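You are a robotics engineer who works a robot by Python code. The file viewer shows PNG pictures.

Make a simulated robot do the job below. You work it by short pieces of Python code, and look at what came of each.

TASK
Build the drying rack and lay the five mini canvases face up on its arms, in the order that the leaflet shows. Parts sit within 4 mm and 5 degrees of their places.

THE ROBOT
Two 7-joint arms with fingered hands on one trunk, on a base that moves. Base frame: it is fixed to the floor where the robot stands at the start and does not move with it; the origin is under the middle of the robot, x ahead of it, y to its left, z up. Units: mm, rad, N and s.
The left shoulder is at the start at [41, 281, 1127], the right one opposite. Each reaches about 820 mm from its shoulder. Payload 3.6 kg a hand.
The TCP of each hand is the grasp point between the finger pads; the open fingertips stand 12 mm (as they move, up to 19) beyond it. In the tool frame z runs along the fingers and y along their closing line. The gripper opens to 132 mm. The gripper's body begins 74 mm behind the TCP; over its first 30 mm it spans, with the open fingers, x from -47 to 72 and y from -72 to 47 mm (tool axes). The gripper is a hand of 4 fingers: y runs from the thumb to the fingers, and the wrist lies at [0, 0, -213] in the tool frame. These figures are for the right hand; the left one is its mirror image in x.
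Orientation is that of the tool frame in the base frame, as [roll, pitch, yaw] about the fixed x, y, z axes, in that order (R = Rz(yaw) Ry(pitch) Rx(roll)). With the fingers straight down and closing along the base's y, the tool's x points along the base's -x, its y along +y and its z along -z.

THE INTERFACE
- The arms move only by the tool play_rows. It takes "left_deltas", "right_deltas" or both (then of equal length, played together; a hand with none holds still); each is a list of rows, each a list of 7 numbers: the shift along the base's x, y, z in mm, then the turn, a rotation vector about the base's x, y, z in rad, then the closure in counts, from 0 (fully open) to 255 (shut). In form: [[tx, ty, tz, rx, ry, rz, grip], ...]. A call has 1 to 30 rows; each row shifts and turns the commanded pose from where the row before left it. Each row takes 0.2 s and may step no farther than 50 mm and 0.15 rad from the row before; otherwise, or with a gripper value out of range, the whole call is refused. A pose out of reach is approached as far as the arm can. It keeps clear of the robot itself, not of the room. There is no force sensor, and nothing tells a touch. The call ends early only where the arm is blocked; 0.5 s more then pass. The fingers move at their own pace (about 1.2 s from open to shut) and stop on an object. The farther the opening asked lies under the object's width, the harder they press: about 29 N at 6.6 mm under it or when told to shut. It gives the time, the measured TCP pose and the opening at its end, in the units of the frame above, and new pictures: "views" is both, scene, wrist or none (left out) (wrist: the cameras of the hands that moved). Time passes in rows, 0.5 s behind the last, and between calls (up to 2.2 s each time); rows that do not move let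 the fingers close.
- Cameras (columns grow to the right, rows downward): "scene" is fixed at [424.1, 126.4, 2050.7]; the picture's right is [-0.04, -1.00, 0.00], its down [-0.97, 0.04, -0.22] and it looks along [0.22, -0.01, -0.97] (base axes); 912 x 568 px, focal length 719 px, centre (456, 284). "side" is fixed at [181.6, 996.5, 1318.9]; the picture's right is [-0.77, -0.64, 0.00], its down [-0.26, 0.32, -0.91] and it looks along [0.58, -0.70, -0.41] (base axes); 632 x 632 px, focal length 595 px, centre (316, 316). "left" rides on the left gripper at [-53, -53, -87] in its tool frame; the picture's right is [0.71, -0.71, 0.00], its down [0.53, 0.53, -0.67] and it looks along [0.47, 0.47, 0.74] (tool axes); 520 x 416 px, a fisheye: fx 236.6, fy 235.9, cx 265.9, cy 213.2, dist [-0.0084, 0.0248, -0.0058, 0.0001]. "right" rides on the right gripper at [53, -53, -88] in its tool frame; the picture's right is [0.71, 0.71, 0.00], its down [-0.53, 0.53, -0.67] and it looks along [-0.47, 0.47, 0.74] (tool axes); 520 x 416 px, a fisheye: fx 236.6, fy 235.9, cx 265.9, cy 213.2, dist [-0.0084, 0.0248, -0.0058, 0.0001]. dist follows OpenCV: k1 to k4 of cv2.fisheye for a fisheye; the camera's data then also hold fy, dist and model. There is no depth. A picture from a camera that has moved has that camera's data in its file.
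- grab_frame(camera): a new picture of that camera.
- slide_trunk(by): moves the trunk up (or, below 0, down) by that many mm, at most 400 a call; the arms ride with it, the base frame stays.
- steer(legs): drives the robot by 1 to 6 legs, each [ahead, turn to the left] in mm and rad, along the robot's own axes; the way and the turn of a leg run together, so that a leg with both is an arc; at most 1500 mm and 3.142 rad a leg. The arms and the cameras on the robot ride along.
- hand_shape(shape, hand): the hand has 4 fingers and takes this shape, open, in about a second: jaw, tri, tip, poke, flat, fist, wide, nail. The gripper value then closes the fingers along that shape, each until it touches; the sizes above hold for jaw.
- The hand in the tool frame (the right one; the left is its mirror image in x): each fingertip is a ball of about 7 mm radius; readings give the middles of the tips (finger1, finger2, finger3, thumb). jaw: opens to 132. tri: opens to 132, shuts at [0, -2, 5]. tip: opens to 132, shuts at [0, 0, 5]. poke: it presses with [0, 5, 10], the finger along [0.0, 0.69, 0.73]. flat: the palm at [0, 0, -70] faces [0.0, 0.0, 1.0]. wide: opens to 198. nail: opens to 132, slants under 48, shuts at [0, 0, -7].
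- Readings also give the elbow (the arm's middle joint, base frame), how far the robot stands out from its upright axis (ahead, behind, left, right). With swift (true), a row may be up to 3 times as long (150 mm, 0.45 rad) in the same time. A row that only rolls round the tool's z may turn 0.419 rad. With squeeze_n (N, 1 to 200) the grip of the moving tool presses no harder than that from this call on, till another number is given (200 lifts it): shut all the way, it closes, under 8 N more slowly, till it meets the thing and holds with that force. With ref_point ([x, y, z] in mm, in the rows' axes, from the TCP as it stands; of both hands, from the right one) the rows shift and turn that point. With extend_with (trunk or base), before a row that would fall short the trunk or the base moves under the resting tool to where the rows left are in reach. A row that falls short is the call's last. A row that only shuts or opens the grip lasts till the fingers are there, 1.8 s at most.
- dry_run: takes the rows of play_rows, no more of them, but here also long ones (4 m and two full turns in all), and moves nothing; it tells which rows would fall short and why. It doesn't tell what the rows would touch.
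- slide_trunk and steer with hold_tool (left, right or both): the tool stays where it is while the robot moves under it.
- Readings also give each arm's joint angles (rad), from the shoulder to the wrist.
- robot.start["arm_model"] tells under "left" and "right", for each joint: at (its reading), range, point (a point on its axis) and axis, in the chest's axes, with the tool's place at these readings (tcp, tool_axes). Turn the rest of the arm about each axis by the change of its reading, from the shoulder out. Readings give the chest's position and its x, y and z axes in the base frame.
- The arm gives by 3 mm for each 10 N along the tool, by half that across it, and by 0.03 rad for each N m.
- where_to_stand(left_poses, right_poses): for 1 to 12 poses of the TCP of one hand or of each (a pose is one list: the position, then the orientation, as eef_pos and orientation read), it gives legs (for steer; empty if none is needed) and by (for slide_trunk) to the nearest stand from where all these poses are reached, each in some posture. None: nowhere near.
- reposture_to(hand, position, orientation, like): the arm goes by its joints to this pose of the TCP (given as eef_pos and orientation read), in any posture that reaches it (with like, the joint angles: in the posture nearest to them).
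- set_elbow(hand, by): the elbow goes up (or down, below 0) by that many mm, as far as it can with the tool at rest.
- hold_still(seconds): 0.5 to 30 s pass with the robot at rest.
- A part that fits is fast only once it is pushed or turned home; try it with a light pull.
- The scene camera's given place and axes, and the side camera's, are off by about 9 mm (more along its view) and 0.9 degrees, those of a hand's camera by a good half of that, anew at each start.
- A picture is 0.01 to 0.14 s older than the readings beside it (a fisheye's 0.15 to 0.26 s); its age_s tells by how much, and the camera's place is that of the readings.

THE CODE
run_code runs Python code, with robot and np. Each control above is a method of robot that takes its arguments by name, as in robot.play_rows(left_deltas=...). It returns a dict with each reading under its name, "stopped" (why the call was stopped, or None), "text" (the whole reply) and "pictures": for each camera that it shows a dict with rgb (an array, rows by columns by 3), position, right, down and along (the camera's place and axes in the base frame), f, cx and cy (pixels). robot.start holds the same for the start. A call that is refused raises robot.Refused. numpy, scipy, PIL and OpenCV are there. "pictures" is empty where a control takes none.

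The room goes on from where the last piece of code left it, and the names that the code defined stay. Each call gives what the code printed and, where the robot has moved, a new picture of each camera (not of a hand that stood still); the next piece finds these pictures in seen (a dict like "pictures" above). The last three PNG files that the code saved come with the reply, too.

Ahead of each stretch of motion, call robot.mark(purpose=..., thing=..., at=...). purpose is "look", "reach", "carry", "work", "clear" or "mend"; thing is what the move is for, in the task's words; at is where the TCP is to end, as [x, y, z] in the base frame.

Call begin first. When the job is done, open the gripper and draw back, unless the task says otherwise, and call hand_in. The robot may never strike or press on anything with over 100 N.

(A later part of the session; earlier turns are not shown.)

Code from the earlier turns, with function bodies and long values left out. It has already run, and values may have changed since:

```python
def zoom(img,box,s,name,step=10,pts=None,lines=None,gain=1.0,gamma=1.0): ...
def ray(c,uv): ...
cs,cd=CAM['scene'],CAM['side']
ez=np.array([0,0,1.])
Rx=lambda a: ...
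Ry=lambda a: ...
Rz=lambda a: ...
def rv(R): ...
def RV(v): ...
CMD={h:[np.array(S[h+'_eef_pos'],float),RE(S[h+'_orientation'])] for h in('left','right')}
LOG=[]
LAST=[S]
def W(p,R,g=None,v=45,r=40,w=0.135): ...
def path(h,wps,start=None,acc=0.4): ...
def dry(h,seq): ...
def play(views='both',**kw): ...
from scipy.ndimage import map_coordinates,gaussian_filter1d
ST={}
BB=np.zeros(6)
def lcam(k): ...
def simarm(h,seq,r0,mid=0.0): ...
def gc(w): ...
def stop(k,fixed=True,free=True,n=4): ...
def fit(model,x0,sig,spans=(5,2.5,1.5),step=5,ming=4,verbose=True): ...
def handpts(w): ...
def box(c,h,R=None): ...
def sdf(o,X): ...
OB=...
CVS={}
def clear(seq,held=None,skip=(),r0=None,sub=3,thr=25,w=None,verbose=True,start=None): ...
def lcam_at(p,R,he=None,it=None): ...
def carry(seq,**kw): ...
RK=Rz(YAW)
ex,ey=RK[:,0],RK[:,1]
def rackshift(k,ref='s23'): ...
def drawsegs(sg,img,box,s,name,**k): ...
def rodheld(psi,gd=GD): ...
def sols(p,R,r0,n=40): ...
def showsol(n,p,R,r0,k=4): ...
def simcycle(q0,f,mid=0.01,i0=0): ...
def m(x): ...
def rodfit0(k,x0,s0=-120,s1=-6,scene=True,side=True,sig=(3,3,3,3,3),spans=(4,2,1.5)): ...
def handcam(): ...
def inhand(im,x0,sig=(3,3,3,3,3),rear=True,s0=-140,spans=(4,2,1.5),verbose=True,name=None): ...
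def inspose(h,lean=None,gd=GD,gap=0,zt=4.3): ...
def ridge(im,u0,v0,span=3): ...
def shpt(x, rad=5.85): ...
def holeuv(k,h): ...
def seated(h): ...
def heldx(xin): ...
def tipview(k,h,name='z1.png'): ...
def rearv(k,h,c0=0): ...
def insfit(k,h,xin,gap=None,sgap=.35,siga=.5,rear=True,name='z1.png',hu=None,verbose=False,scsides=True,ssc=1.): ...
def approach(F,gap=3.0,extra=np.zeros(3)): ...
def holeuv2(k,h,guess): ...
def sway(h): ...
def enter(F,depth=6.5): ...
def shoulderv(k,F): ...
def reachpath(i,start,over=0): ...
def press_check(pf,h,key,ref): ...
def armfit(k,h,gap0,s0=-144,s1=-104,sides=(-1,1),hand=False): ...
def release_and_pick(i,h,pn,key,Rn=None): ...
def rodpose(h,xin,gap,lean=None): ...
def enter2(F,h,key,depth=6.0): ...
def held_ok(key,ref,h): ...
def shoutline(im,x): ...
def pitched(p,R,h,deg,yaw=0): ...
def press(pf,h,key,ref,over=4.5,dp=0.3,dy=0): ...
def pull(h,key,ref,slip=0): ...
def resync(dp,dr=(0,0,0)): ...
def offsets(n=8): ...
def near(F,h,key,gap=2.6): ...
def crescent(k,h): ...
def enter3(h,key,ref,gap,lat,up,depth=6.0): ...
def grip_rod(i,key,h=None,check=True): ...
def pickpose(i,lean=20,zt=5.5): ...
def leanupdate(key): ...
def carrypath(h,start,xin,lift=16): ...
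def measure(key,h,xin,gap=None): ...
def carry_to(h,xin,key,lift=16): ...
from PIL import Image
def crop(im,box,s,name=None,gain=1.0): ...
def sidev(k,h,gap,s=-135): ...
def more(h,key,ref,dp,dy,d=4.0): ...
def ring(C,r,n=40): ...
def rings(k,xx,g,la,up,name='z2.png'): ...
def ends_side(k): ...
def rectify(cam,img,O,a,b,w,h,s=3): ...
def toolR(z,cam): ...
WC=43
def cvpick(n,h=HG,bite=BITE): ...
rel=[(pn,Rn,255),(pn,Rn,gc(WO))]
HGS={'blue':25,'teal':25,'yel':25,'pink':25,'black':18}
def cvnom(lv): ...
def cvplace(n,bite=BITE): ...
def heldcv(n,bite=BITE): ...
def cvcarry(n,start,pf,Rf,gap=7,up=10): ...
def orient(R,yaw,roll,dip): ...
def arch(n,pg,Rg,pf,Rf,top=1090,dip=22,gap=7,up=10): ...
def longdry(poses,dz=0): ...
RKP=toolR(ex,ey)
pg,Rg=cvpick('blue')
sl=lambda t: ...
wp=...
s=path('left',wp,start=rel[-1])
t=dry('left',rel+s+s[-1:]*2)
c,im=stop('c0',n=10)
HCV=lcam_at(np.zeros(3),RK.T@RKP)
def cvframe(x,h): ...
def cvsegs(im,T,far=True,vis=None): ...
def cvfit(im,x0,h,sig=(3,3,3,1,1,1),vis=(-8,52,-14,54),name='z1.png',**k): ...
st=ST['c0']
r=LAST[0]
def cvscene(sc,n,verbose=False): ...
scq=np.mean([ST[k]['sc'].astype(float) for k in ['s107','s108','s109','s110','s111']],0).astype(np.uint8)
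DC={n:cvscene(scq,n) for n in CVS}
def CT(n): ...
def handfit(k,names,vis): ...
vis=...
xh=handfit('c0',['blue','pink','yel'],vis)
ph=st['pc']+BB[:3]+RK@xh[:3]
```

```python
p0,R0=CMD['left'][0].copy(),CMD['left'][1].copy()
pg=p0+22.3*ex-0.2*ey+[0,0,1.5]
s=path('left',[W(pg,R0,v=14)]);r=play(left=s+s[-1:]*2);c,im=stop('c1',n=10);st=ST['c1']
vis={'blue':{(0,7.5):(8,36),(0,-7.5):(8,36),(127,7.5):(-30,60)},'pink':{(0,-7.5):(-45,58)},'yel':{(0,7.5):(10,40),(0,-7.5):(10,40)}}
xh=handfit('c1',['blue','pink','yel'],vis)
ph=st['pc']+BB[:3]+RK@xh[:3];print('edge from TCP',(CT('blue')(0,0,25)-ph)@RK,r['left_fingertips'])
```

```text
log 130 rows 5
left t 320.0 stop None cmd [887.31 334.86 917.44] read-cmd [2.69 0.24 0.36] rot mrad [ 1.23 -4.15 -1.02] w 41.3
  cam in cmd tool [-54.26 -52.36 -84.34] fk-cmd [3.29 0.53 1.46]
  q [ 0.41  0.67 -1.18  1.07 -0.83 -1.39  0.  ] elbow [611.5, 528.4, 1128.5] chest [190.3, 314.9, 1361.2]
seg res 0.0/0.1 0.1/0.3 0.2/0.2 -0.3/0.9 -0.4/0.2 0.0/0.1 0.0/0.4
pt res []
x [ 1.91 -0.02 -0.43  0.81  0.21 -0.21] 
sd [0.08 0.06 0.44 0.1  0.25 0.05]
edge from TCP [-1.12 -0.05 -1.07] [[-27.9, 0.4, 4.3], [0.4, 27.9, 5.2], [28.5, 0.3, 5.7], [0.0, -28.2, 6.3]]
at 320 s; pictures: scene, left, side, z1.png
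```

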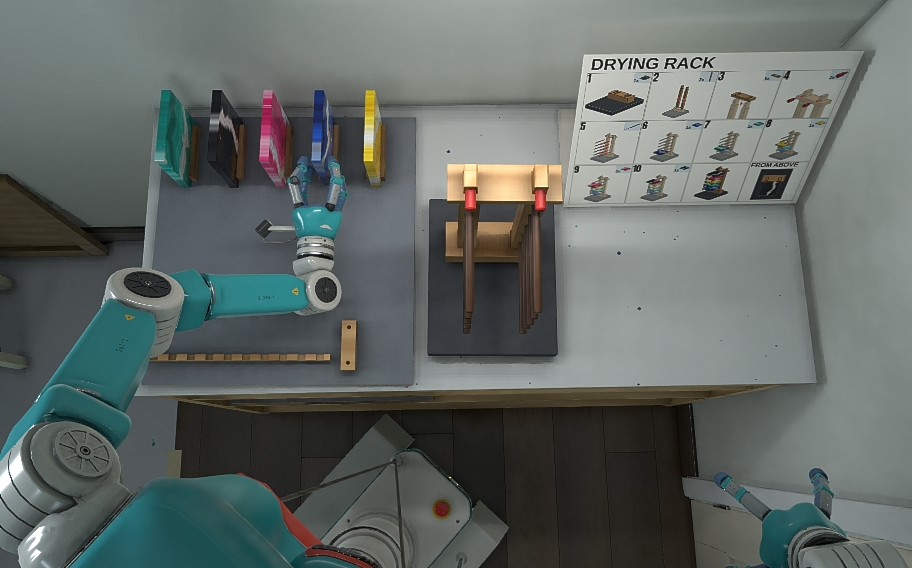

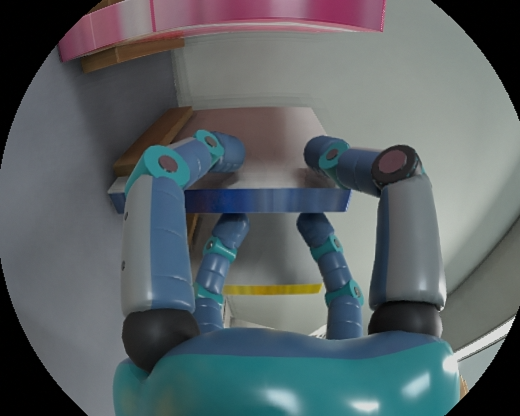

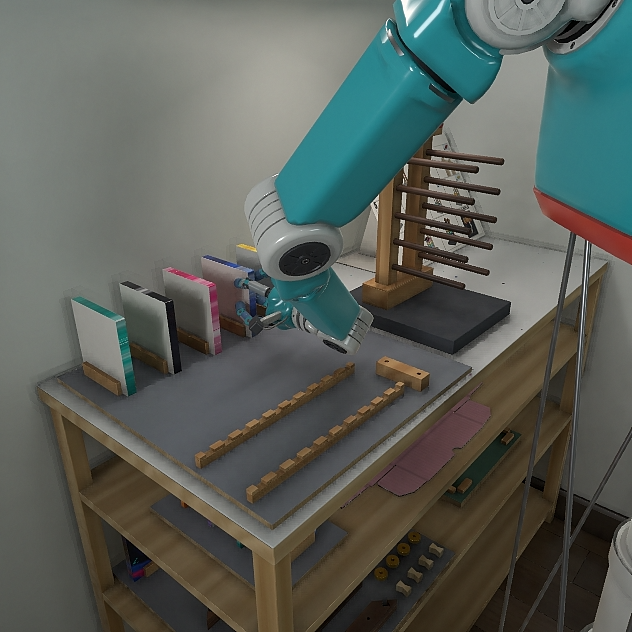

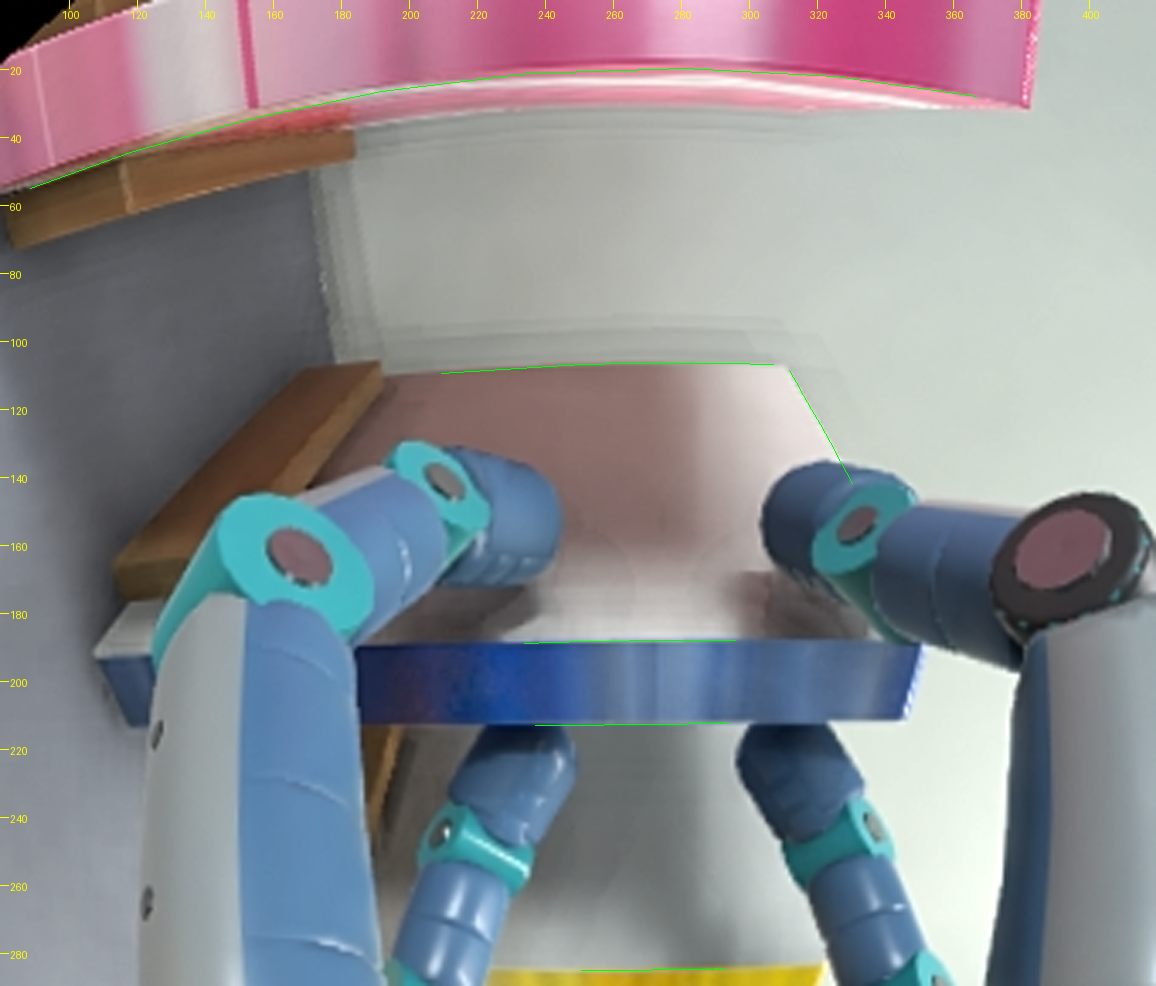

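```python
p0,R0=CMD['left'][0].copy(),CMD['left'][1].copy()
r=play(left=[(p0,R0,255)]*2,squeeze_n=15);c,im=stop('c2',n=10);print(r['left_fingertips'])
def cvin(im,x0,h,sig=(3,.3,3,1.5,1.5,1.5),name='z1.png',bottom=False,far=True,verbose=True):
    def mm(x):
        T=cvframe(x,h);S_=lambda A,B,s=.25:(HCV,im,T(*A),T(*B),s)
        sg=[S_((0,7.5,h-28),(0,7.5,h-22)),S_((0,7.5,h-6),(0,7.5,h+6)),S_((0,-7.5,h-38),(0,-7.5,h+34)),S_((0,-5.5,63.5),(0,5.5,63.5),.3),S_((0,-5.5,-63.5),(0,5.5,-63.5),.3)]
        if far: sg+=[S_((127,7.5,-55 if bottom else -30),(127,7.5,60),.3),S_((62,7.5,63.5),(122,7.5,63.5),.3)]
        if bottom: sg+=[S_((30,7.5,-63.5),(122,7.5,-63.5),.3)]
        return sg,[]
    x=fit(mm,x0,sig,spans=(4,2.5,1.5),step=3,ming=2,verbose=verbose)
    if name: drawsegs(mm(x)[0],im,(90,80,400,290),4,name,step=20,gain=1.3)
    return x
xc=cvin(im,[-1.1,0,-1,0,0,0],25)
```

```text
log 131 rows 2
left t 321.5 stop None cmd [887.31 334.86 917.44] read-cmd [ 2.89 -0.06  0.86] rot mrad [-0.8  -4.78 -2.3 ] w 19.6
  cam in cmd tool [-53.91 -52.44 -84.03] fk-cmd [ 3.78 -0.38  2.41]
  q [ 0.41  0.67 -1.18  1.07 -0.83 -1.39  0.  ] elbow [611.5, 528.4, 1128.5] chest [190.2, 314.9, 1361.2]
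[[-13.6, 0.0, 4.0], [0.0, 15.2, 3.9], [14.6, -0.5, 3.8], [-0.4, -13.2, 4.2]]
seg res -1.7/1.2 -0.1/1.0 0.3/0.6 -0.1/0.5 -0.0/0.2 -0.1/0.4 -0.1/0.1
pt res []
x [-0.89 -0.45 -0.52 -0.93 -0.24 -0.47] 
sd [0.15 0.14 0.16 0.1  0.15 0.2 ]
at 322 s; pictures: scene, left, side, z1.png
```

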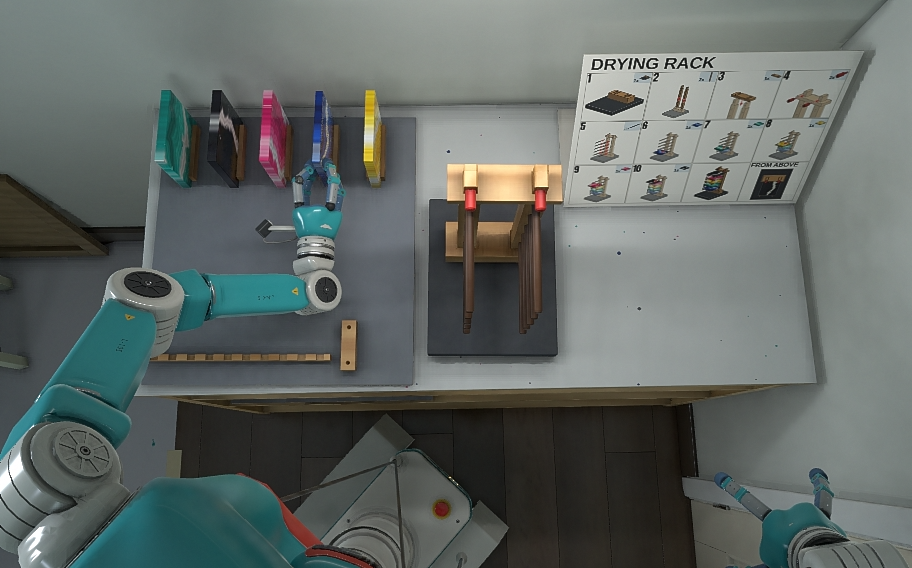

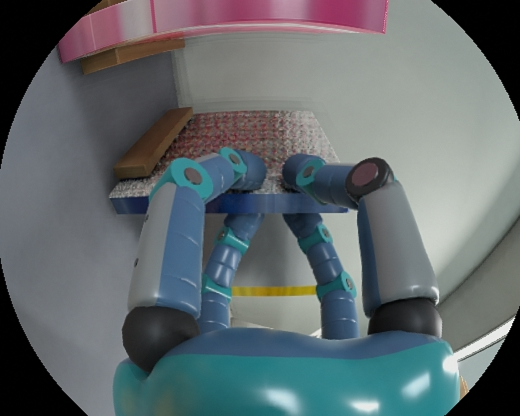

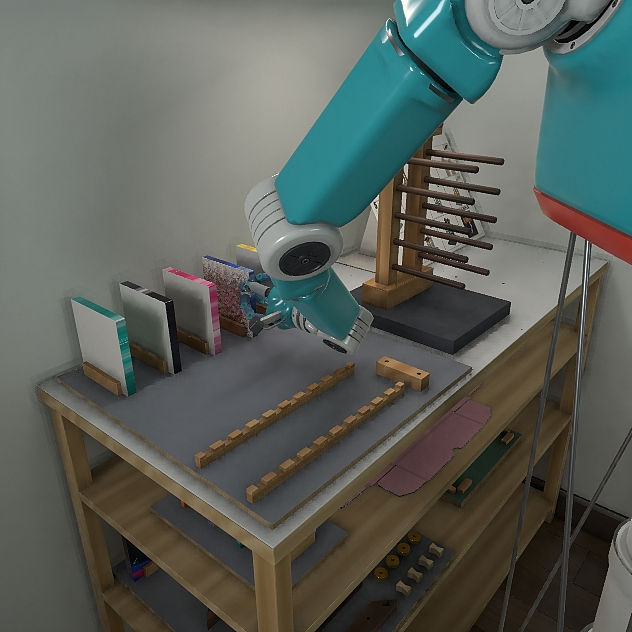

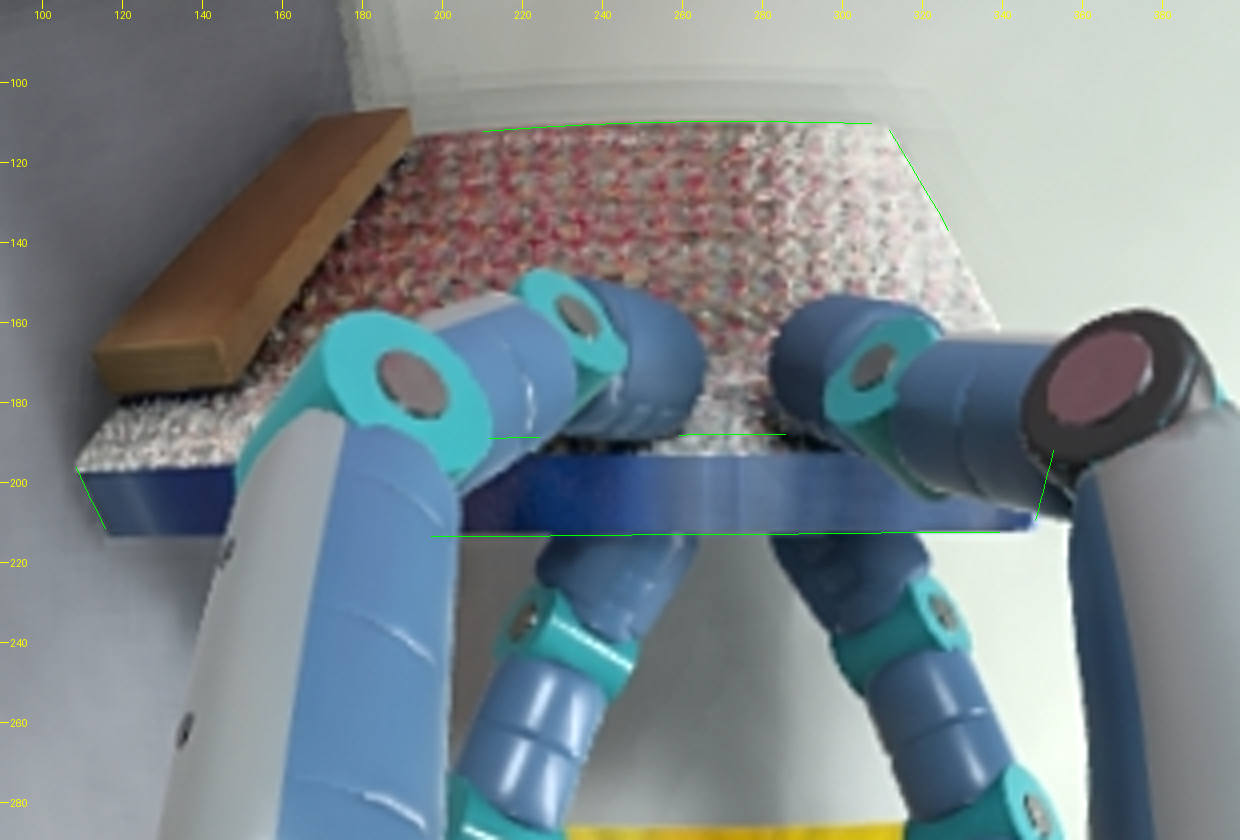

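```python
print(LAST[0]['text'])
a=[np.array(zoom(ST[k]['sc'],(295,82,350,200),8,None,gain=1.3)) for k in ['c1','c2']]
Image.fromarray(np.hstack(a)).save('z1.png')
a=[np.array(zoom(ST[k]['sd'],(190,240,280,345),7,None,gain=1.3)) for k in ['c1','c2']]
Image.fromarray(np.hstack(a)).save('z2.png')
a=[np.array(zoom(ST[k]['img'],(100,95,360,235),4.5,None,gain=1.2,step=20)) for k in ['c1','c2']]
Image.fromarray(np.vstack(a)).save('z3.png')
```

```text
clock: 321.5
left_eef_pos: [890.2, 334.8, 918.3]
left_orientation: [-1.564, -0.786, -1.616]
left_gripper_width: 19.6
left_shape: jaw
left_fingertips: [[-13.6, 0.0, 4.0], [0.0, 15.2, 3.9], [14.6, -0.5, 3.8], [-0.4, -13.2, 4.2]]
left_joint angles: [0.41, 0.672, -1.182, 1.073, -0.827, -1.388, 0.0]
left_elbow: [611.5, 528.4, 1128.5]
right_eef_pos: [328.8, -235.5, 1204.4]
right_orientation: [-3.139, 0.175, 2.376]
right_gripper_width: 132.0
right_shape: jaw
right_fingertips: [[71.7, 0.4, 4.5], [0.1, 71.9, 5.0], [-72.3, -0.2, 4.0], [-0.2, -73.3, 6.1]]
right_joint angles: [1.114, 1.119, -0.836, 1.841, 1.412, -1.676, -0.67]
right_elbow: [17.9, -228.1, 1357.7]
left joints allow a turn about the tool's z of: [3.665, -3.142]
trunk travel left (down, up): [-638.0, 37.0]
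robot x, y, heading: [186.1, 316.8, -0.761]
stands out: [564.0, 255.0, 523.0, 580.0]
chest position: [190.2, 314.9, 1361.2]
chest axes: [[0.7209, -0.693, -0.0011], [0.693, 0.7209, 0.0], [0.0008, -0.0008, 1.0]]
at 322 s; pictures: z1.png, z2.png, z3.png
```

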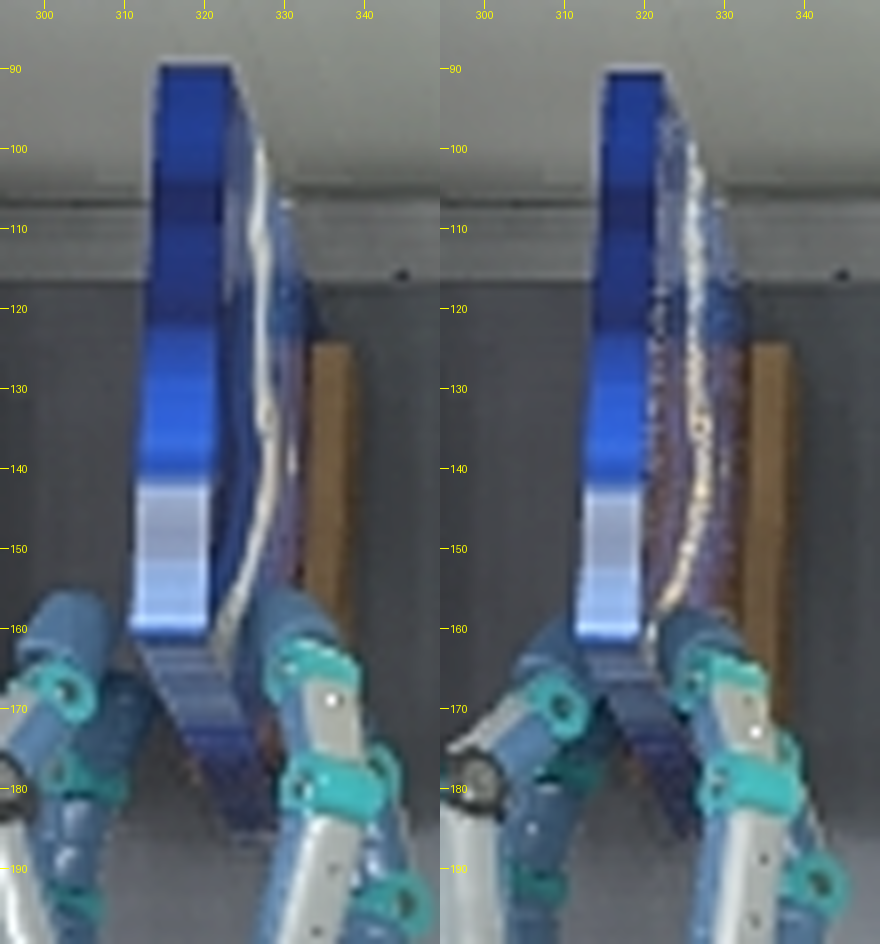

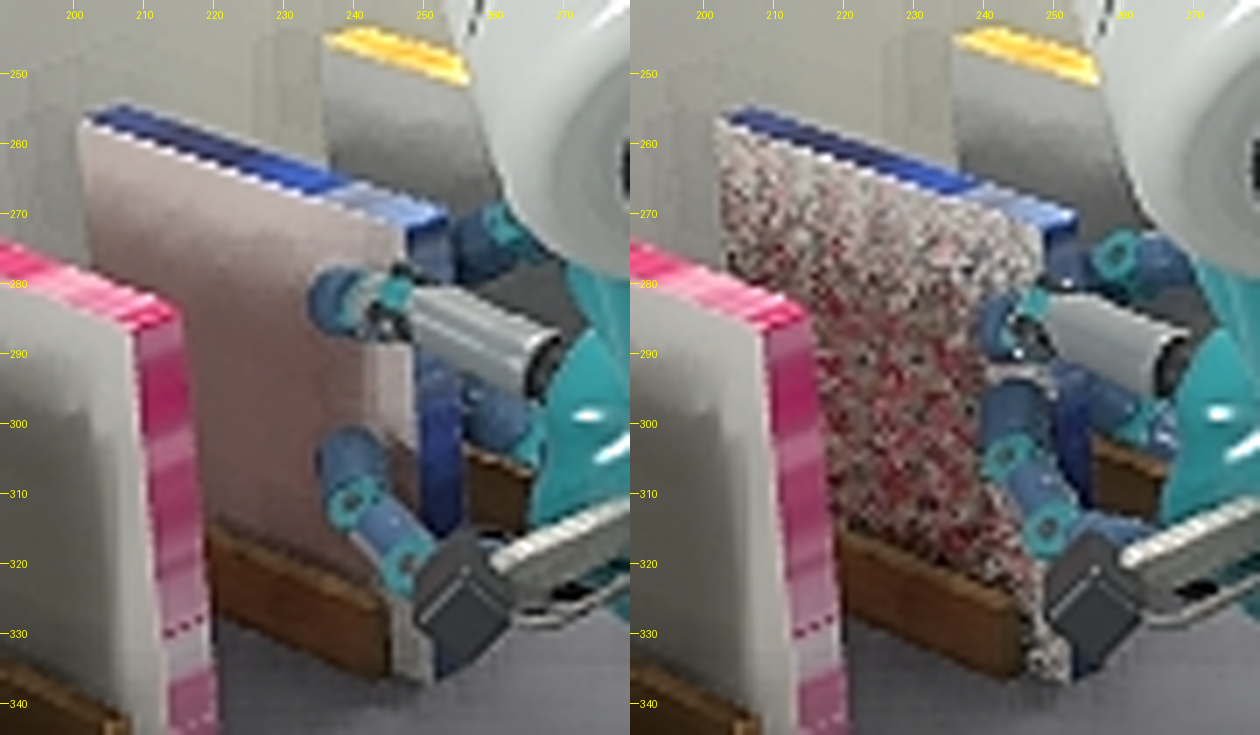

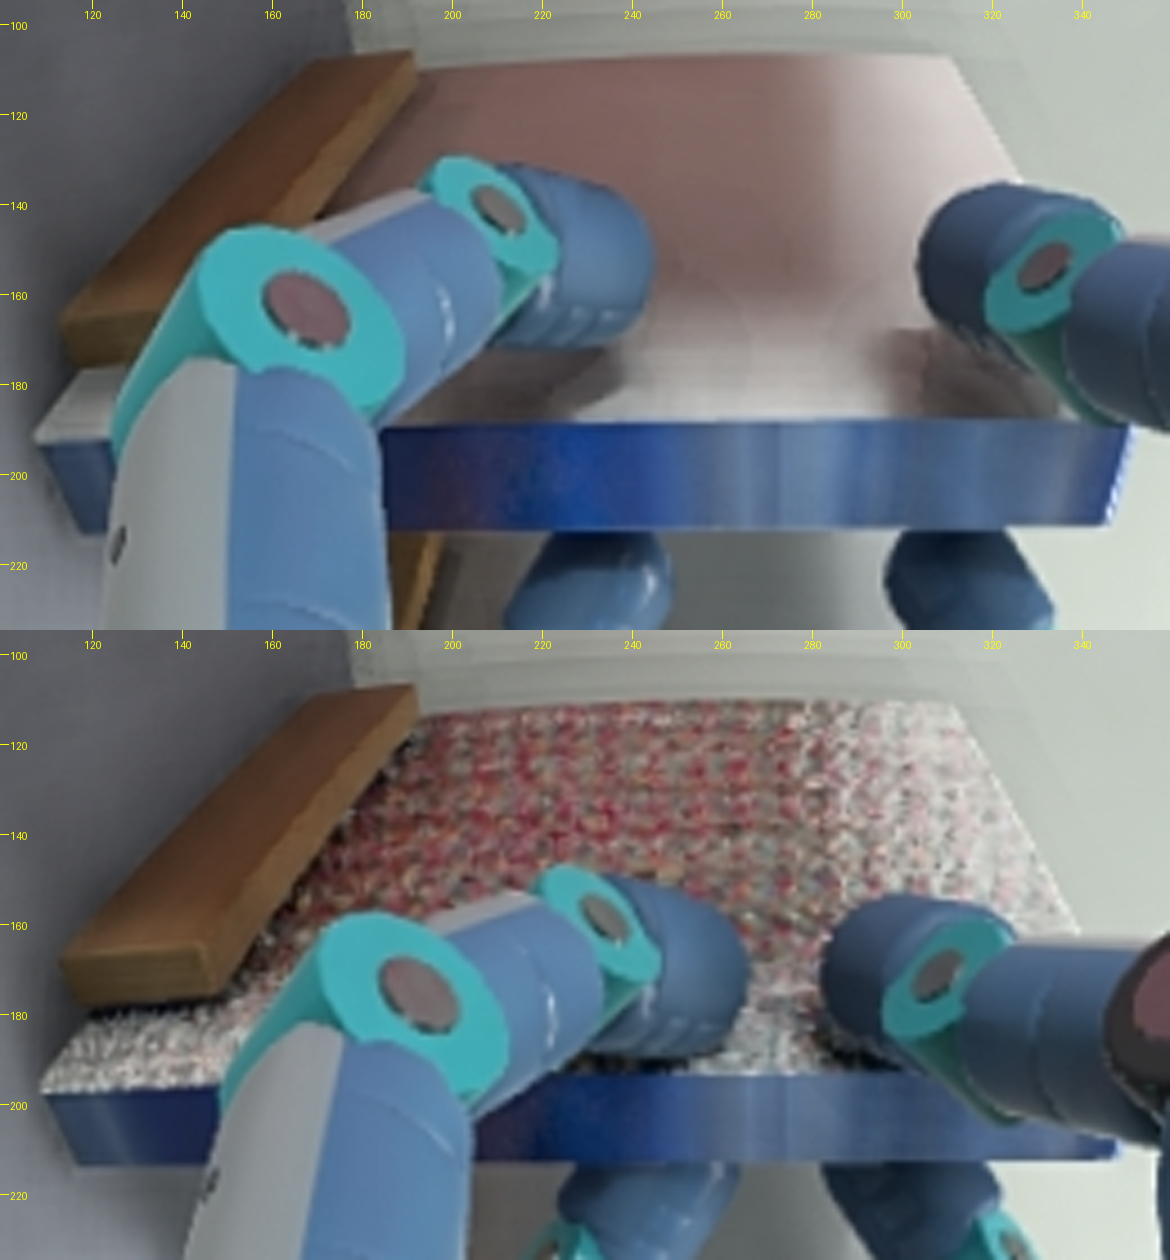

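```python
robot.mark(purpose='mend',thing='blue canvas',at=list(map(float,CMD['left'][0])))
p0,R0=CMD['left'][0].copy(),CMD['left'][1].copy()
r=play(left=[(p0,R0,255)]*3,squeeze_n=5);c,im=stop('c3',n=10);print(r['left_fingertips'])
a=[np.array(zoom(ST[k]['img'],(100,95,360,235),4.5,None,gain=1.2,step=20)) for k in ['c2','c3']]
Image.fromarray(np.vstack(a)).save('z3.png')
```

```text
log 132 rows 3
left t 322.5 stop None cmd [887.31 334.86 917.44] read-cmd [ 2.29 -0.26  0.76] rot mrad [ 1.23 -4.16 -2.02] w 19.2
  cam in cmd tool [-53.75 -52.28 -84.63] fk-cmd [2.68 0.01 1.6 ]
  q [ 0.41  0.67 -1.18  1.07 -0.83 -1.39  0.  ] elbow [611.5, 528.4, 1128.5] chest [190.0, 315.0, 1361.2]
[[-13.6, 0.0, 4.0], [0.1, 16.8, 4.4], [14.5, -0.1, 4.7], [0.2, -14.2, 5.3]]
at 323 s; pictures: scene, side, z3.png
```

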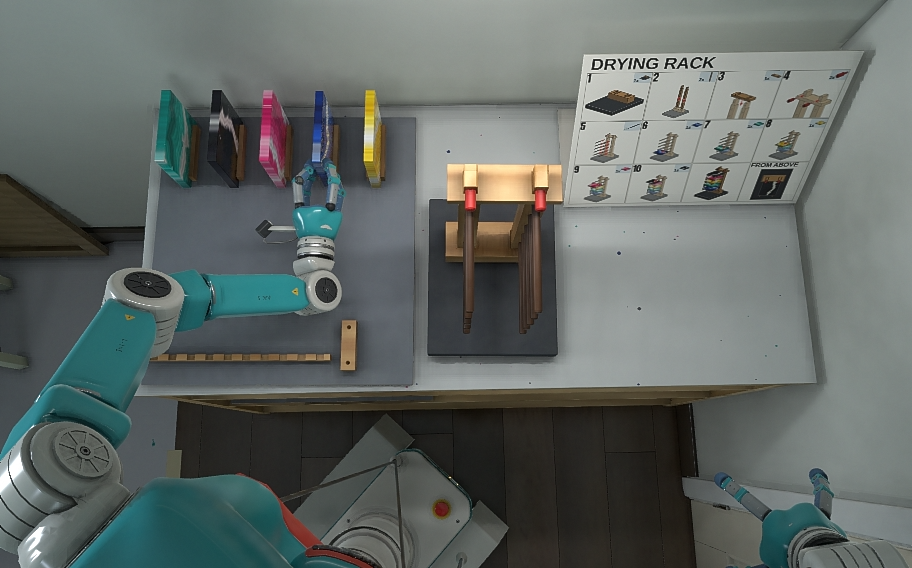

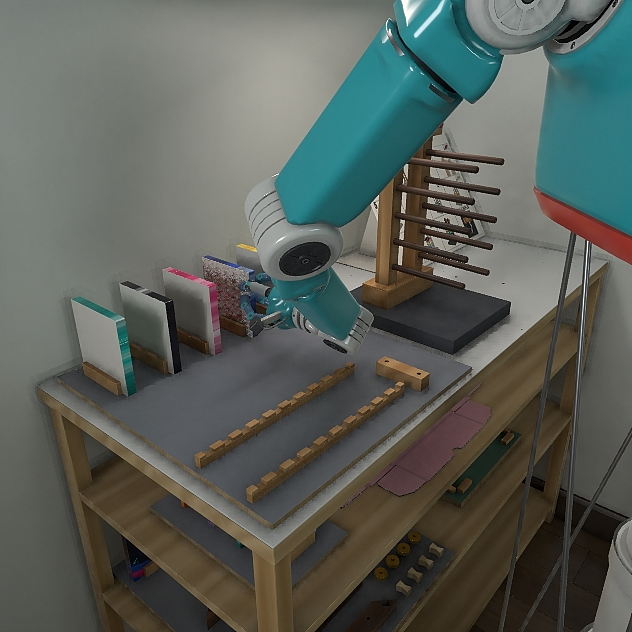

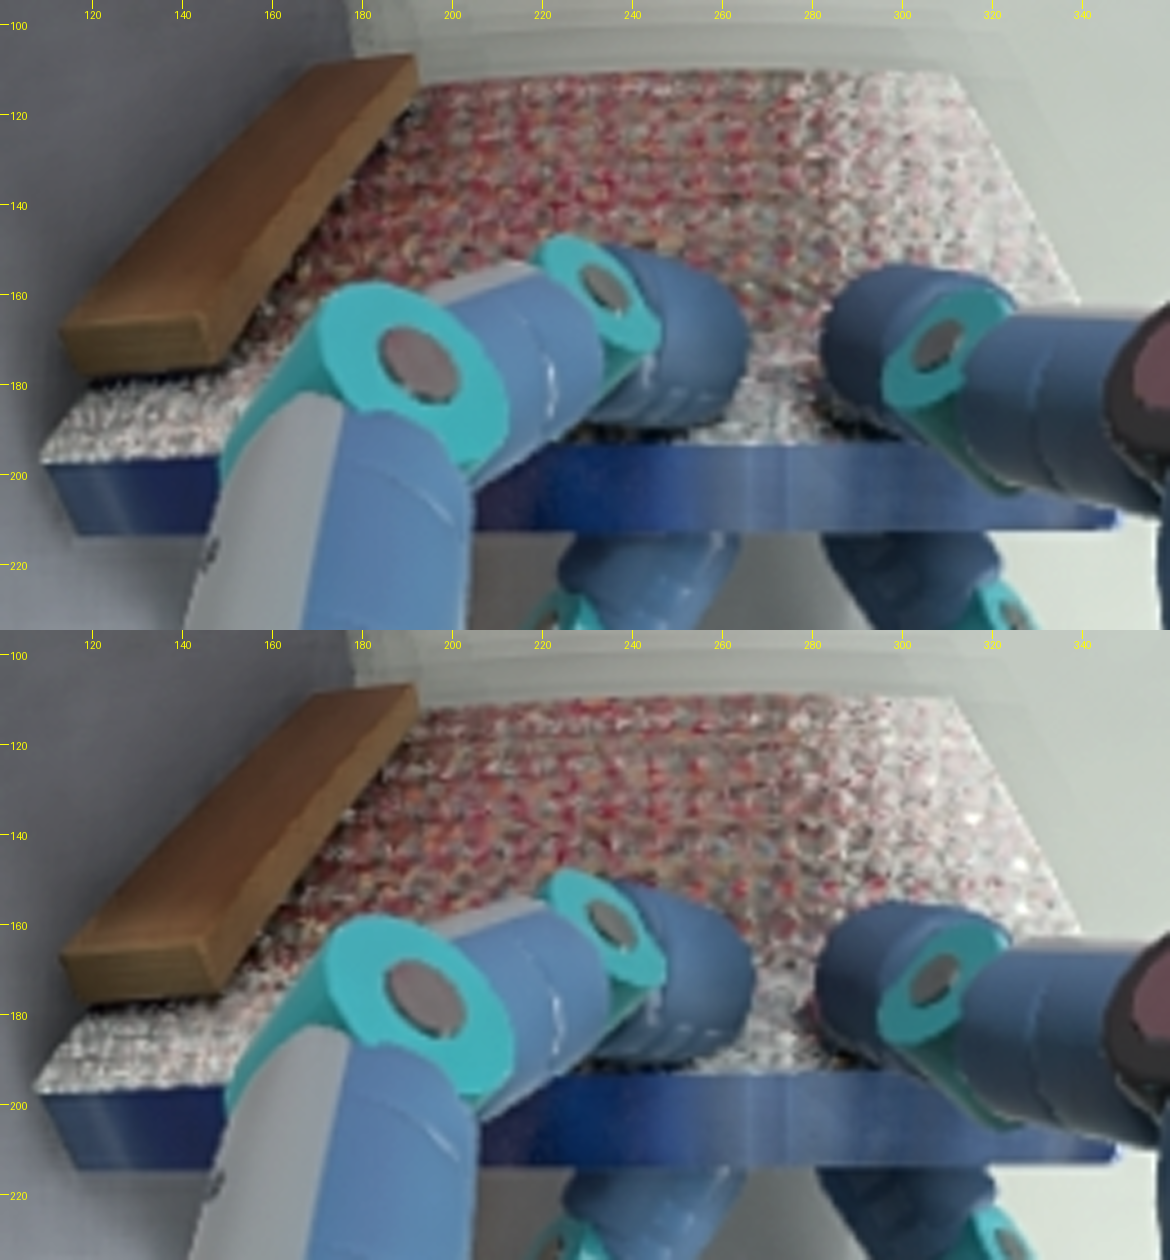

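```python
for i in [3,4,10,11,18,19,26,48,60,97,106,114,124,126,130,131,132]:
    r=LOG[i]['r'];t=np.array(r['left_fingertips']);print(i,LOG[i]['cmd']['left'][0].round(),'w',r['left_gripper_width'],'tip radial',np.hypot(t[:,0],t[:,1]).round(1),'z',t[:,2])
print(OB['postL'])
Image.fromarray(np.hstack([ST[k]['img'] for k in ['s4','s17']])).save('z1.png')
```

```text
3 [ 756.    2. 1027.] w 45.5 tip radial [26.1 27.2 27.5 25.3] z [3.  2.7 3.  2.9]
4 [ 757.    3. 1008.] w 45.4 tip radial [26.1 27.2 27.1 24.9] z [3.  2.7 4.6 3.7]
10 [ 761.   93. 1058.] w 43.4 tip radial [27.  26.1 26.3 25.8] z [4.3 4.2 4.5 3.7]
11 [ 762.   93. 1037.] w 43.6 tip radial [27.  26.1 26.3 25.8] z [4.3 4.2 4.5 3.7]
18 [ 766.   48. 1215.] w 67.3 tip radial [39.  40.  40.3 39.6] z [5.3 4.6 4.9 3.7]
19 [ 766.   49. 1202.] w 67.3 tip radial [39.  40.  40.  39.6] z [5.3 4.6 4.2 3.7]
26 [ 718.   95. 1176.] w 11.1 tip radial [ 8.9 10.4 10.7 10.4] z [4.4 3.8 3.8 3.7]
48 [697.  99. 930.] w 17.9 tip radial [13.7 14.  13.8 13.8] z [3.9 3.9 4.9 3.8]
60 [664.  11. 978.] w 16.1 tip radial [14.4 14.7 13.3 13.7] z [4.  4.9 2.9 4.5]
97 [ 646.   13. 1080.] w 17.5 tip radial [14.2 15.2 12.4 14.4] z [4.1 5.7 5.  4.7]
106 [ 652.  101. 1079.] w 18.7 tip radial [14.2 14.1 13.7 14.9] z [4.  5.4 4.5 3.8]
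114 [ 647.   11. 1129.] w 19.0 tip radial [13.6 14.1 14.2 14.7] z [4.3 3.9 4.  4.2]
124 [ 651.  100. 1129.] w 16.4 tip radial [13.7 14.1 14.4 15. ] z [4.8 4.3 3.7 4.5]
126 [ 688.  100. 1129.] w 15.1 tip radial [13.7 14.5 14.1 13.6] z [4.8 4.4 4.  6.4]
130 [887. 335. 917.] w 41.3 tip radial [27.9 27.9 28.5 28.2] z [4.3 5.2 5.7 6.3]
131 [887. 335. 917.] w 19.6 tip radial [13.6 15.2 14.6 13.2] z [4.  3.9 3.8 4.2]
132 [887. 335. 917.] w 19.2 tip radial [13.6 16.8 14.5 14.2] z [4.  4.4 4.7 5.3]
('b', array([ 768.07,   92.55, 1021.72]), array([ 15. ,  15. , 171.6]), array([[ 1.  ,  0.04,  0.  ],
       [-0.04,  1.  , -0.  ],
       [-0.  ,  0.  ,  1.  ]]))
at 323 s; pictures: z1.png
```

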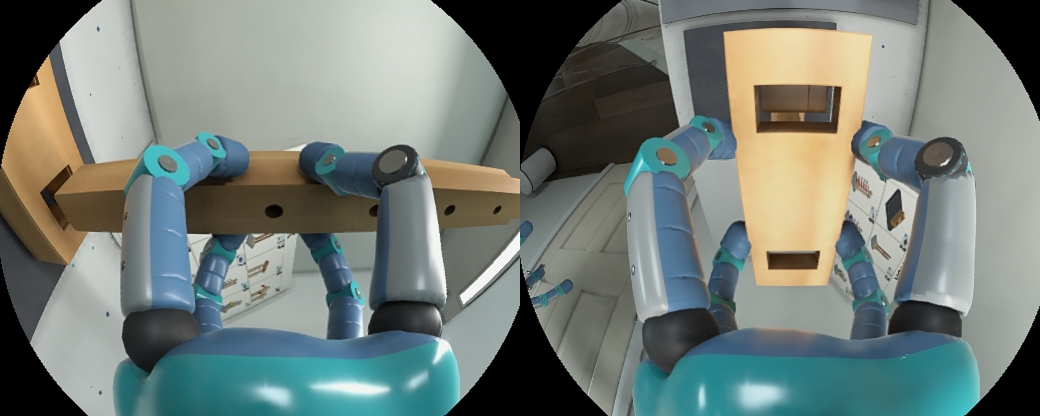

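```python
def vedge(im,u0,u1,v0,v1,ch=None):
    a=im.astype(float);g=(a[...,2]-a[...,0]) if ch is None else a.mean(2)
    vs=np.arange(v0,v1,.1);pr=np.mean([map_coordinates(g,[vs,np.full_like(vs,u)],order=1) for u in np.arange(u0,u1+1)],0)
    d=np.abs(np.gradient(gaussian_filter1d(pr,3)));i=np.argmax(d);w=np.clip(d-.4*d[i],0,None)*(np.abs(vs-vs[i])<2);return round(float((vs*w).sum()/w.sum()),2)
for k in ['c1','c2','c3']:
    im=ST[k]['img'];a,b=vedge(im,266,280,183,199),vedge(im,268,280,207,219);a2,b2=vedge(im,118,124,186,202),vedge(im,118,124,207,219)
    sc_=np.transpose(ST[k]['sc'],(1,0,2));l,r_=vedge(sc_,144,158,307,315,1),vedge(sc_,144,156,316.5,324,1)
    print(k,a,b,'strip %.2f'%(b-a),'| low end %.2f'%(b2-a2),'| scene',l,r_,'%.2f'%(r_-l),'| far edge',vedge(im,230,275,102,116,1))
```

```text
c1 187.74 212.23 strip 24.49 | low end 21.11 | scene 311.45 320.54 9.09 | far edge 106.77
c2 193.14 212.68 strip 19.54 | low end 16.98 | scene 312.26 319.52 7.26 | far edge 110.23
c3 192.57 213.82 strip 21.25 | low end 18.11 | scene 311.96 319.96 8.00 | far edge 109.21
at 323 s; pictures: none, as the robot has not moved
```

```python
from scipy.optimize import minimize
for n in CVS: OB['slot'+n]=box(CVS[n]+[0,0,-63.5+12],[43,19,12])
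def fastclear(seq,start,sets,names,sub=2):
    P_=[];prev=start
    for s in seq:
        for t in (np.arange(sub)+1)/sub: P_.append((prev[0]+(s[0]-prev[0])*t,RV(t*rv(s[1]@prev[1].T))@prev[1]))
        prev=s
    H_=np.vstack(sets);X=np.concatenate([p+H_[:,:3]@R.T for p,R in P_]);r_=np.tile(H_[:,3],len(P_))
    return {n:(sdf(OB[n],X)-r_).reshape(len(P_),-1).min(1) for n in names},P_
def outline(n,bite=5.6,h=None):
    g=np.linspace(-63.5,63.5,9);P_=[(a,0,b) for a in g for b in g if max(abs(a),abs(b))>63]
    X=(np.array(P_)*.93+[63.5-bite+4.6,0,-(h or HGS[n])])@RK.T@RKP;return np.c_[X,np.full(len(X),8.5)]
def midwps(x,pg,Rg,pre,Rf):
    w0=pg-213*Rg[:,2];w1=pre-213*Rf[:,2];out=[]
    for t,(dx,dy,dz,yaw,roll,dip) in zip((.08,.4,.75),x.reshape(3,6)):
        R=orient(Rg,yaw,roll,dip);out.append(W(w0+(w1-w0)*t+[dx,dy,dz]+213*R[:,2],R,r=80,w=.14,v=46))
    return out
def carrywps(x,pg,Rg,pf,Rf,up=10):
    pre=pf+140*ey-11*ex+[0,0,up+1]
    return [W(pg+[0,0,34],Rg,v=16,r=8)]+midwps(x,pg,Rg,pre,Rf)+[W(pre+6*ey,Rf,r=16,w=.14),W(pf+60*ey-8*ex+[0,0,up],Rf,v=38,r=20),W(pf+7*ey-4*ex+[0,0,up-2],Rf,v=30)]
def plancarry(n,pg,Rg,pf,Rf,x0=None,it=500):
    far=[k for k in OB if k in CVS and k!=n or k.startswith('slot') and k!='slot'+n or k in('wall','railF','holder')]
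    near=[k for k in OB if k.startswith(('armL','cv')) or k in('postL','cap','pegL','block')]
    sets=[outline(n),handpts(20)[::3],handpts(20)[-7:]];pre=pf+146*ey-11*ex+[0,0,11];st=(pg+[0,0,34],Rg,255)
    def cost(x):
        wp=midwps(x,pg,Rg,pre-6*ey,Rf)+[W(pre,Rf)];pts=[(st[0],st[1])]+[(w['p'],w['R']) for w in wp]
        seq=path('left',wp,start=st,acc=1);d,P_=fastclear(seq,st,sets,far+near,1);c=0
        for k in far: c+=(np.clip(24-d[k],0,None)**2).sum()*.02
        for k in near: c+=(np.clip(np.minimum(26,d[k][-1]+np.arange(len(d[k]))[::-1]*5)-d[k],0,None)**2).sum()*.02
        L=[np.r_[(b[0]-a[0])/46,rv(b[1]@a[1].T)/.14] for a,b in zip(pts,pts[1:])];U=[l/np.linalg.norm(l) for l in L]
        c+=sum(np.linalg.norm(l) for l in L)+2*sum(1-a@b for a,b in zip(U,U[1:]))
        X=x.reshape(3,6);return c+.01*((X[:,5]-DIP)**2).sum()
    x0=np.array([-45,0,90,4,6,4, -85,0,140,34,42,15, -35,10,110,68,76,14.]) if x0 is None else x0
    sc_=np.tile([20,20,20,6,8,3.],3);so=minimize(lambda z:cost(x0+z*sc_),np.zeros(18),method='Powell',options=dict(maxfev=it,xtol=.1,ftol=1e-3))
    print('cost',round(cost(x0),1),'->',round(so.fun,1));return x0+so.x*sc_
DIP=np.array([3,14,12.])
pg,Rg=CMD['left'][0].copy(),CMD['left'][1].copy();pf,Rf=cvplace('blue',6)
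import time;t0=time.time()
xb_=plancarry('blue',pg,Rg,pf,Rf,it=900);print(xb_.reshape(3,6).round(),time.time()-t0)
s=path('left',carrywps(xb_,pg,Rg,pf,Rf),start=(pg,Rg,255))
f2=clear(s,held=heldcv('blue',6),w=20,skip=('blue','slotblue','table'),thr=30)
print(dry('left',s))
for q,a in zip(s,simarm('left',s,LAST[0],0)): print(q[0].round(),q[1][:,2].round(2),a[0].round(2))
```

```text
cost 85.3 -> 19.2
[[ -75.   36.   62.    9.   10.    6.]
 [-116.   75.   96.   35.   35.   15.]
 [ -66.   60.   82.   65.   65.   13.]] 75.94480514526367
rows 23 {('hand', 'holder'): (27.5, 0), ('hand', 'railF'): (12.8, 18), ('arm', 'table'): (31.2, 0), ('arm', 'holder'): (20.9, 0), ('arm', 'railF'): (12.6, 0), ('arm', 'railN'): (49.5, 0), ('held', 'slotyel'): (23.7, 5), ('held', 'yel'): (22.0, 5), ('held', 'postL'): (14.4, 22), ('held', 'armL5'): (7.9, 22), ('held', 'armL4'): (12.8, 19), ('held', 'postR'): (14.4, 22), ('held', 'armR5'): (7.8, 22), ('held', 'armR4'): (14.8, 21), ('hand', 'armL5'): (9.0, 22), ('hand', 'armL4'): (13.0, 22), ('hand', 'block'): (23.0, 22), ('hand', 'postL'): (27.0, 22)} 
 margins [1.21 1.09 1.03 0.55 0.6  0.57 0.49] ikerr 0.0 qend [ 0.64  0.76 -1.54  1.1  -2.18 -0.9   2.51] elbow [ 656.  501. 1176.]
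every row is in reach
[887. 335. 924.] [ 1.   -0.04  0.  ] [ 0.4   0.69 -1.18  1.12 -0.82 -1.4  -0.02]
[887. 335. 936.] [ 1.   -0.04  0.  ] [ 0.4   0.72 -1.17  1.19 -0.81 -1.42 -0.06]
[878. 336. 953.] [ 1.   -0.06 -0.01] [ 0.38  0.79 -1.16  1.33 -0.79 -1.45 -0.09]
[837. 342. 957.] [ 0.99 -0.14 -0.07] [ 0.3   0.88 -1.17  1.56 -0.82 -1.46 -0.05]
[807. 345. 961.] [ 0.96 -0.23 -0.12] [ 0.24  0.95 -1.18  1.71 -0.84 -1.43  0.01]
[786. 345. 964.] [ 0.93 -0.32 -0.17] [ 0.21  1.01 -1.19  1.81 -0.86 -1.37  0.09]
[769. 344. 967.] [ 0.89 -0.41 -0.21] [ 0.18  1.07 -1.2   1.88 -0.89 -1.3   0.19]
[754. 342. 969.] [ 0.83 -0.5  -0.24] [ 0.16  1.12 -1.21  1.93 -0.94 -1.21  0.31]
[742. 338. 971.] [ 0.77 -0.59 -0.26] [ 0.14  1.17 -1.22  1.96 -0.99 -1.12  0.44]
[733. 333. 973.] [ 0.69 -0.67 -0.27] [ 0.14  1.21 -1.23  1.97 -1.07 -1.02  0.58]
[726. 326. 974.] [ 0.62 -0.74 -0.27] [ 0.14  1.24 -1.23  1.96 -1.16 -0.92  0.76]
[721. 317. 974.] [ 0.53 -0.81 -0.26] [ 0.15  1.26 -1.23  1.92 -1.29 -0.82  0.96]
[717. 309. 973.] [ 0.44 -0.86 -0.25] [ 0.17  1.26 -1.24  1.87 -1.45 -0.76  1.2 ]
[713. 300. 971.] [ 0.35 -0.91 -0.22] [ 0.21  1.25 -1.28  1.8  -1.65 -0.73  1.48]
[709. 290. 968.] [ 0.25 -0.95 -0.18] [ 0.28  1.23 -1.34  1.72 -1.84 -0.75  1.76]
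[706. 281. 963.] [ 0.16 -0.98 -0.14] [ 0.35  1.19 -1.41  1.61 -2.   -0.82  2.01]
[703. 271. 957.] [ 0.07 -0.99 -0.08] [ 0.41  1.13 -1.48  1.48 -2.13 -0.92  2.24]
[700. 260. 951.] [-0.02 -1.   -0.02] [ 0.46  1.05 -1.54  1.34 -2.23 -1.03  2.43]
[699. 223. 949.] [-0.04 -1.   -0.  ] [ 0.51  0.97 -1.54  1.27 -2.23 -1.01  2.48]
[699. 187. 949.] [-0.04 -1.   -0.  ] [ 0.55  0.91 -1.53  1.23 -2.22 -0.96  2.48]
[700. 154. 948.] [-0.04 -1.   -0.  ] [ 0.59  0.84 -1.52  1.18 -2.21 -0.92  2.49]
[701. 131. 947.] [-0.04 -1.   -0.  ] [ 0.62  0.78 -1.52  1.13 -2.2  -0.9   2.51]
[701. 120. 947.] [-0.04 -1.   -0.  ] [ 0.63  0.76 -1.52  1.1  -2.2  -0.89  2.52]
at 323 s; pictures: scene, side
```

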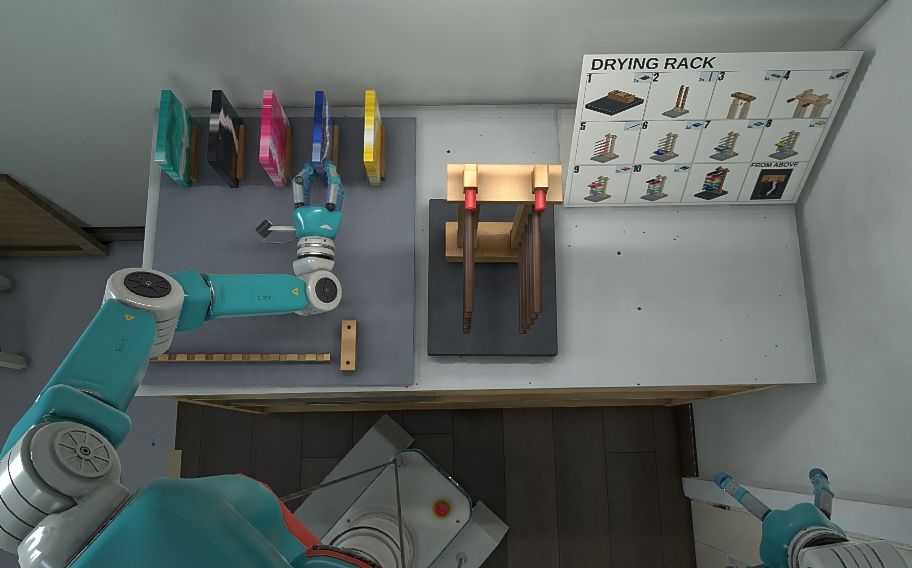

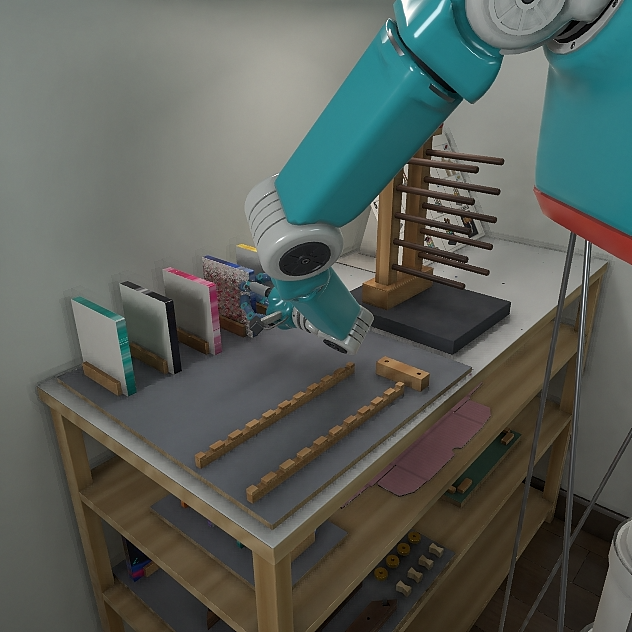

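```python
c=lcam('c1');T=CT('blue')
for uv in [(147,168),(114,168),(191,109),(168,111)]:
    o,d=ray(c,uv) if isinstance(ray(c,uv),tuple) else (c['p'],ray(c,uv))
    for yy in (9,18):
        X=o+d*((T(0,yy,0)-o)@ey)/(d@ey);print(uv,yy,((X-T(0,0,-63.5))@RK).round(1),end=' | ')
    print()
def cvin(im,x0,h,sig=(3,.4,3,2,2,2,1),name='z1.png',bottom=False,far=True,verbose=True,spans=(4,2.5,1.5)):
    def mm(x):
        T=cvframe(x,h);S_=lambda A,B,s=.25:(HCV,im,T(*A),T(*B),s);t=x[6]/2
        sg=[S_((0,t,h-19),(0,t,h+16)),S_((0,t,-62),(0,t,-50)),S_((0,-t,h-33),(0,-t,h+34)),S_((0,-t,-62),(0,-t,-48)),S_((0,-t+2,-63.5),(0,t-2,-63.5),.3)]
        if far: sg+=[S_((127,t,-55 if bottom else -30),(127,t,60),.3),S_((32,t,63.5),(122,t,63.5),.3)]
        if bottom: sg+=[S_((45,t,-63.5),(122,t,-63.5),.3),S_((2,t,-63.5),(14,t,-63.5),.3)]
        return sg,[]
    x=fit(mm,x0,sig,spans=spans,step=3,ming=2,verbose=verbose)
    if name: drawsegs(mm(x)[0],im,(90,80,400,290),4,name,step=20,gain=1.3)
    return x
xc=cvin(ST['c3']['img'],[-1,0,-.5,-.5,0,0,13],25)
robot.mark(purpose='carry',thing='blue canvas',at=list(map(float,pf)))
r=carry([(pg+[0,0,z],Rg,255) for z in (4,10,16,16,16)]);c,im=stop('c4',n=10)
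xc=cvin(im,xc,25);print(r['left_fingertips'])
```

```text
(147, 168) 9 [19.6  9.1 19.4] | (147, 168) 18 [ 3.9 18.1 29.1] | 
(114, 168) 9 [23.3  9.1 -6.9] | (114, 168) 18 [ 7.1 18.1  6.7] | 
(191, 109) 9 [129.6   9.1  16.2] | (191, 109) 18 [97.9 18.1 26.4] | 
(168, 111) 9 [132.    9.1  -8.8] | (168, 111) 18 [99.9 18.1  5.1] | 
seg res 0.1/0.5 -0.2/0.1 -0.2/0.3 0.2/0.0 -0.0/0.1 0.1/0.4 0.0/0.1
pt res []
x [-2.15 -0.99  0.43  0.37  0.07 -0.28 12.74] 
sd [0.15 0.13 0.42 0.09 0.27 0.23 0.11]
log 133 rows 5
left t 323.7 stop None cmd [887.31 334.86 933.44] read-cmd [ 2.99 -1.36 -0.44] rot mrad [ 1.29 -2.74 -1.43] w 18.1
  cam in cmd tool [-53.49 -52.87 -83.73] fk-cmd [ 2.62 -0.34  1.92]
  q [ 0.4   0.72 -1.17  1.18 -0.81 -1.41 -0.05] elbow [619.9, 539.2, 1135.9] chest [190.3, 314.9, 1361.2]
seg res -0.0/0.5 0.0/0.1 0.1/0.4 -0.0/0.6 0.0/0.8 0.0/0.1 -0.0/0.1
pt res []
x [-2.05 -0.94  0.98  0.17  2.9  -0.1  13.3 ] 
sd [0.32 0.26 0.45 0.1  0.27 0.22 0.12]
[[-14.9, 0.8, 3.6], [0.1, 16.8, 4.4], [14.5, -0.1, 4.7], [0.2, -14.2, 5.3]]
at 324 s; pictures: scene, left, side, z1.png
```

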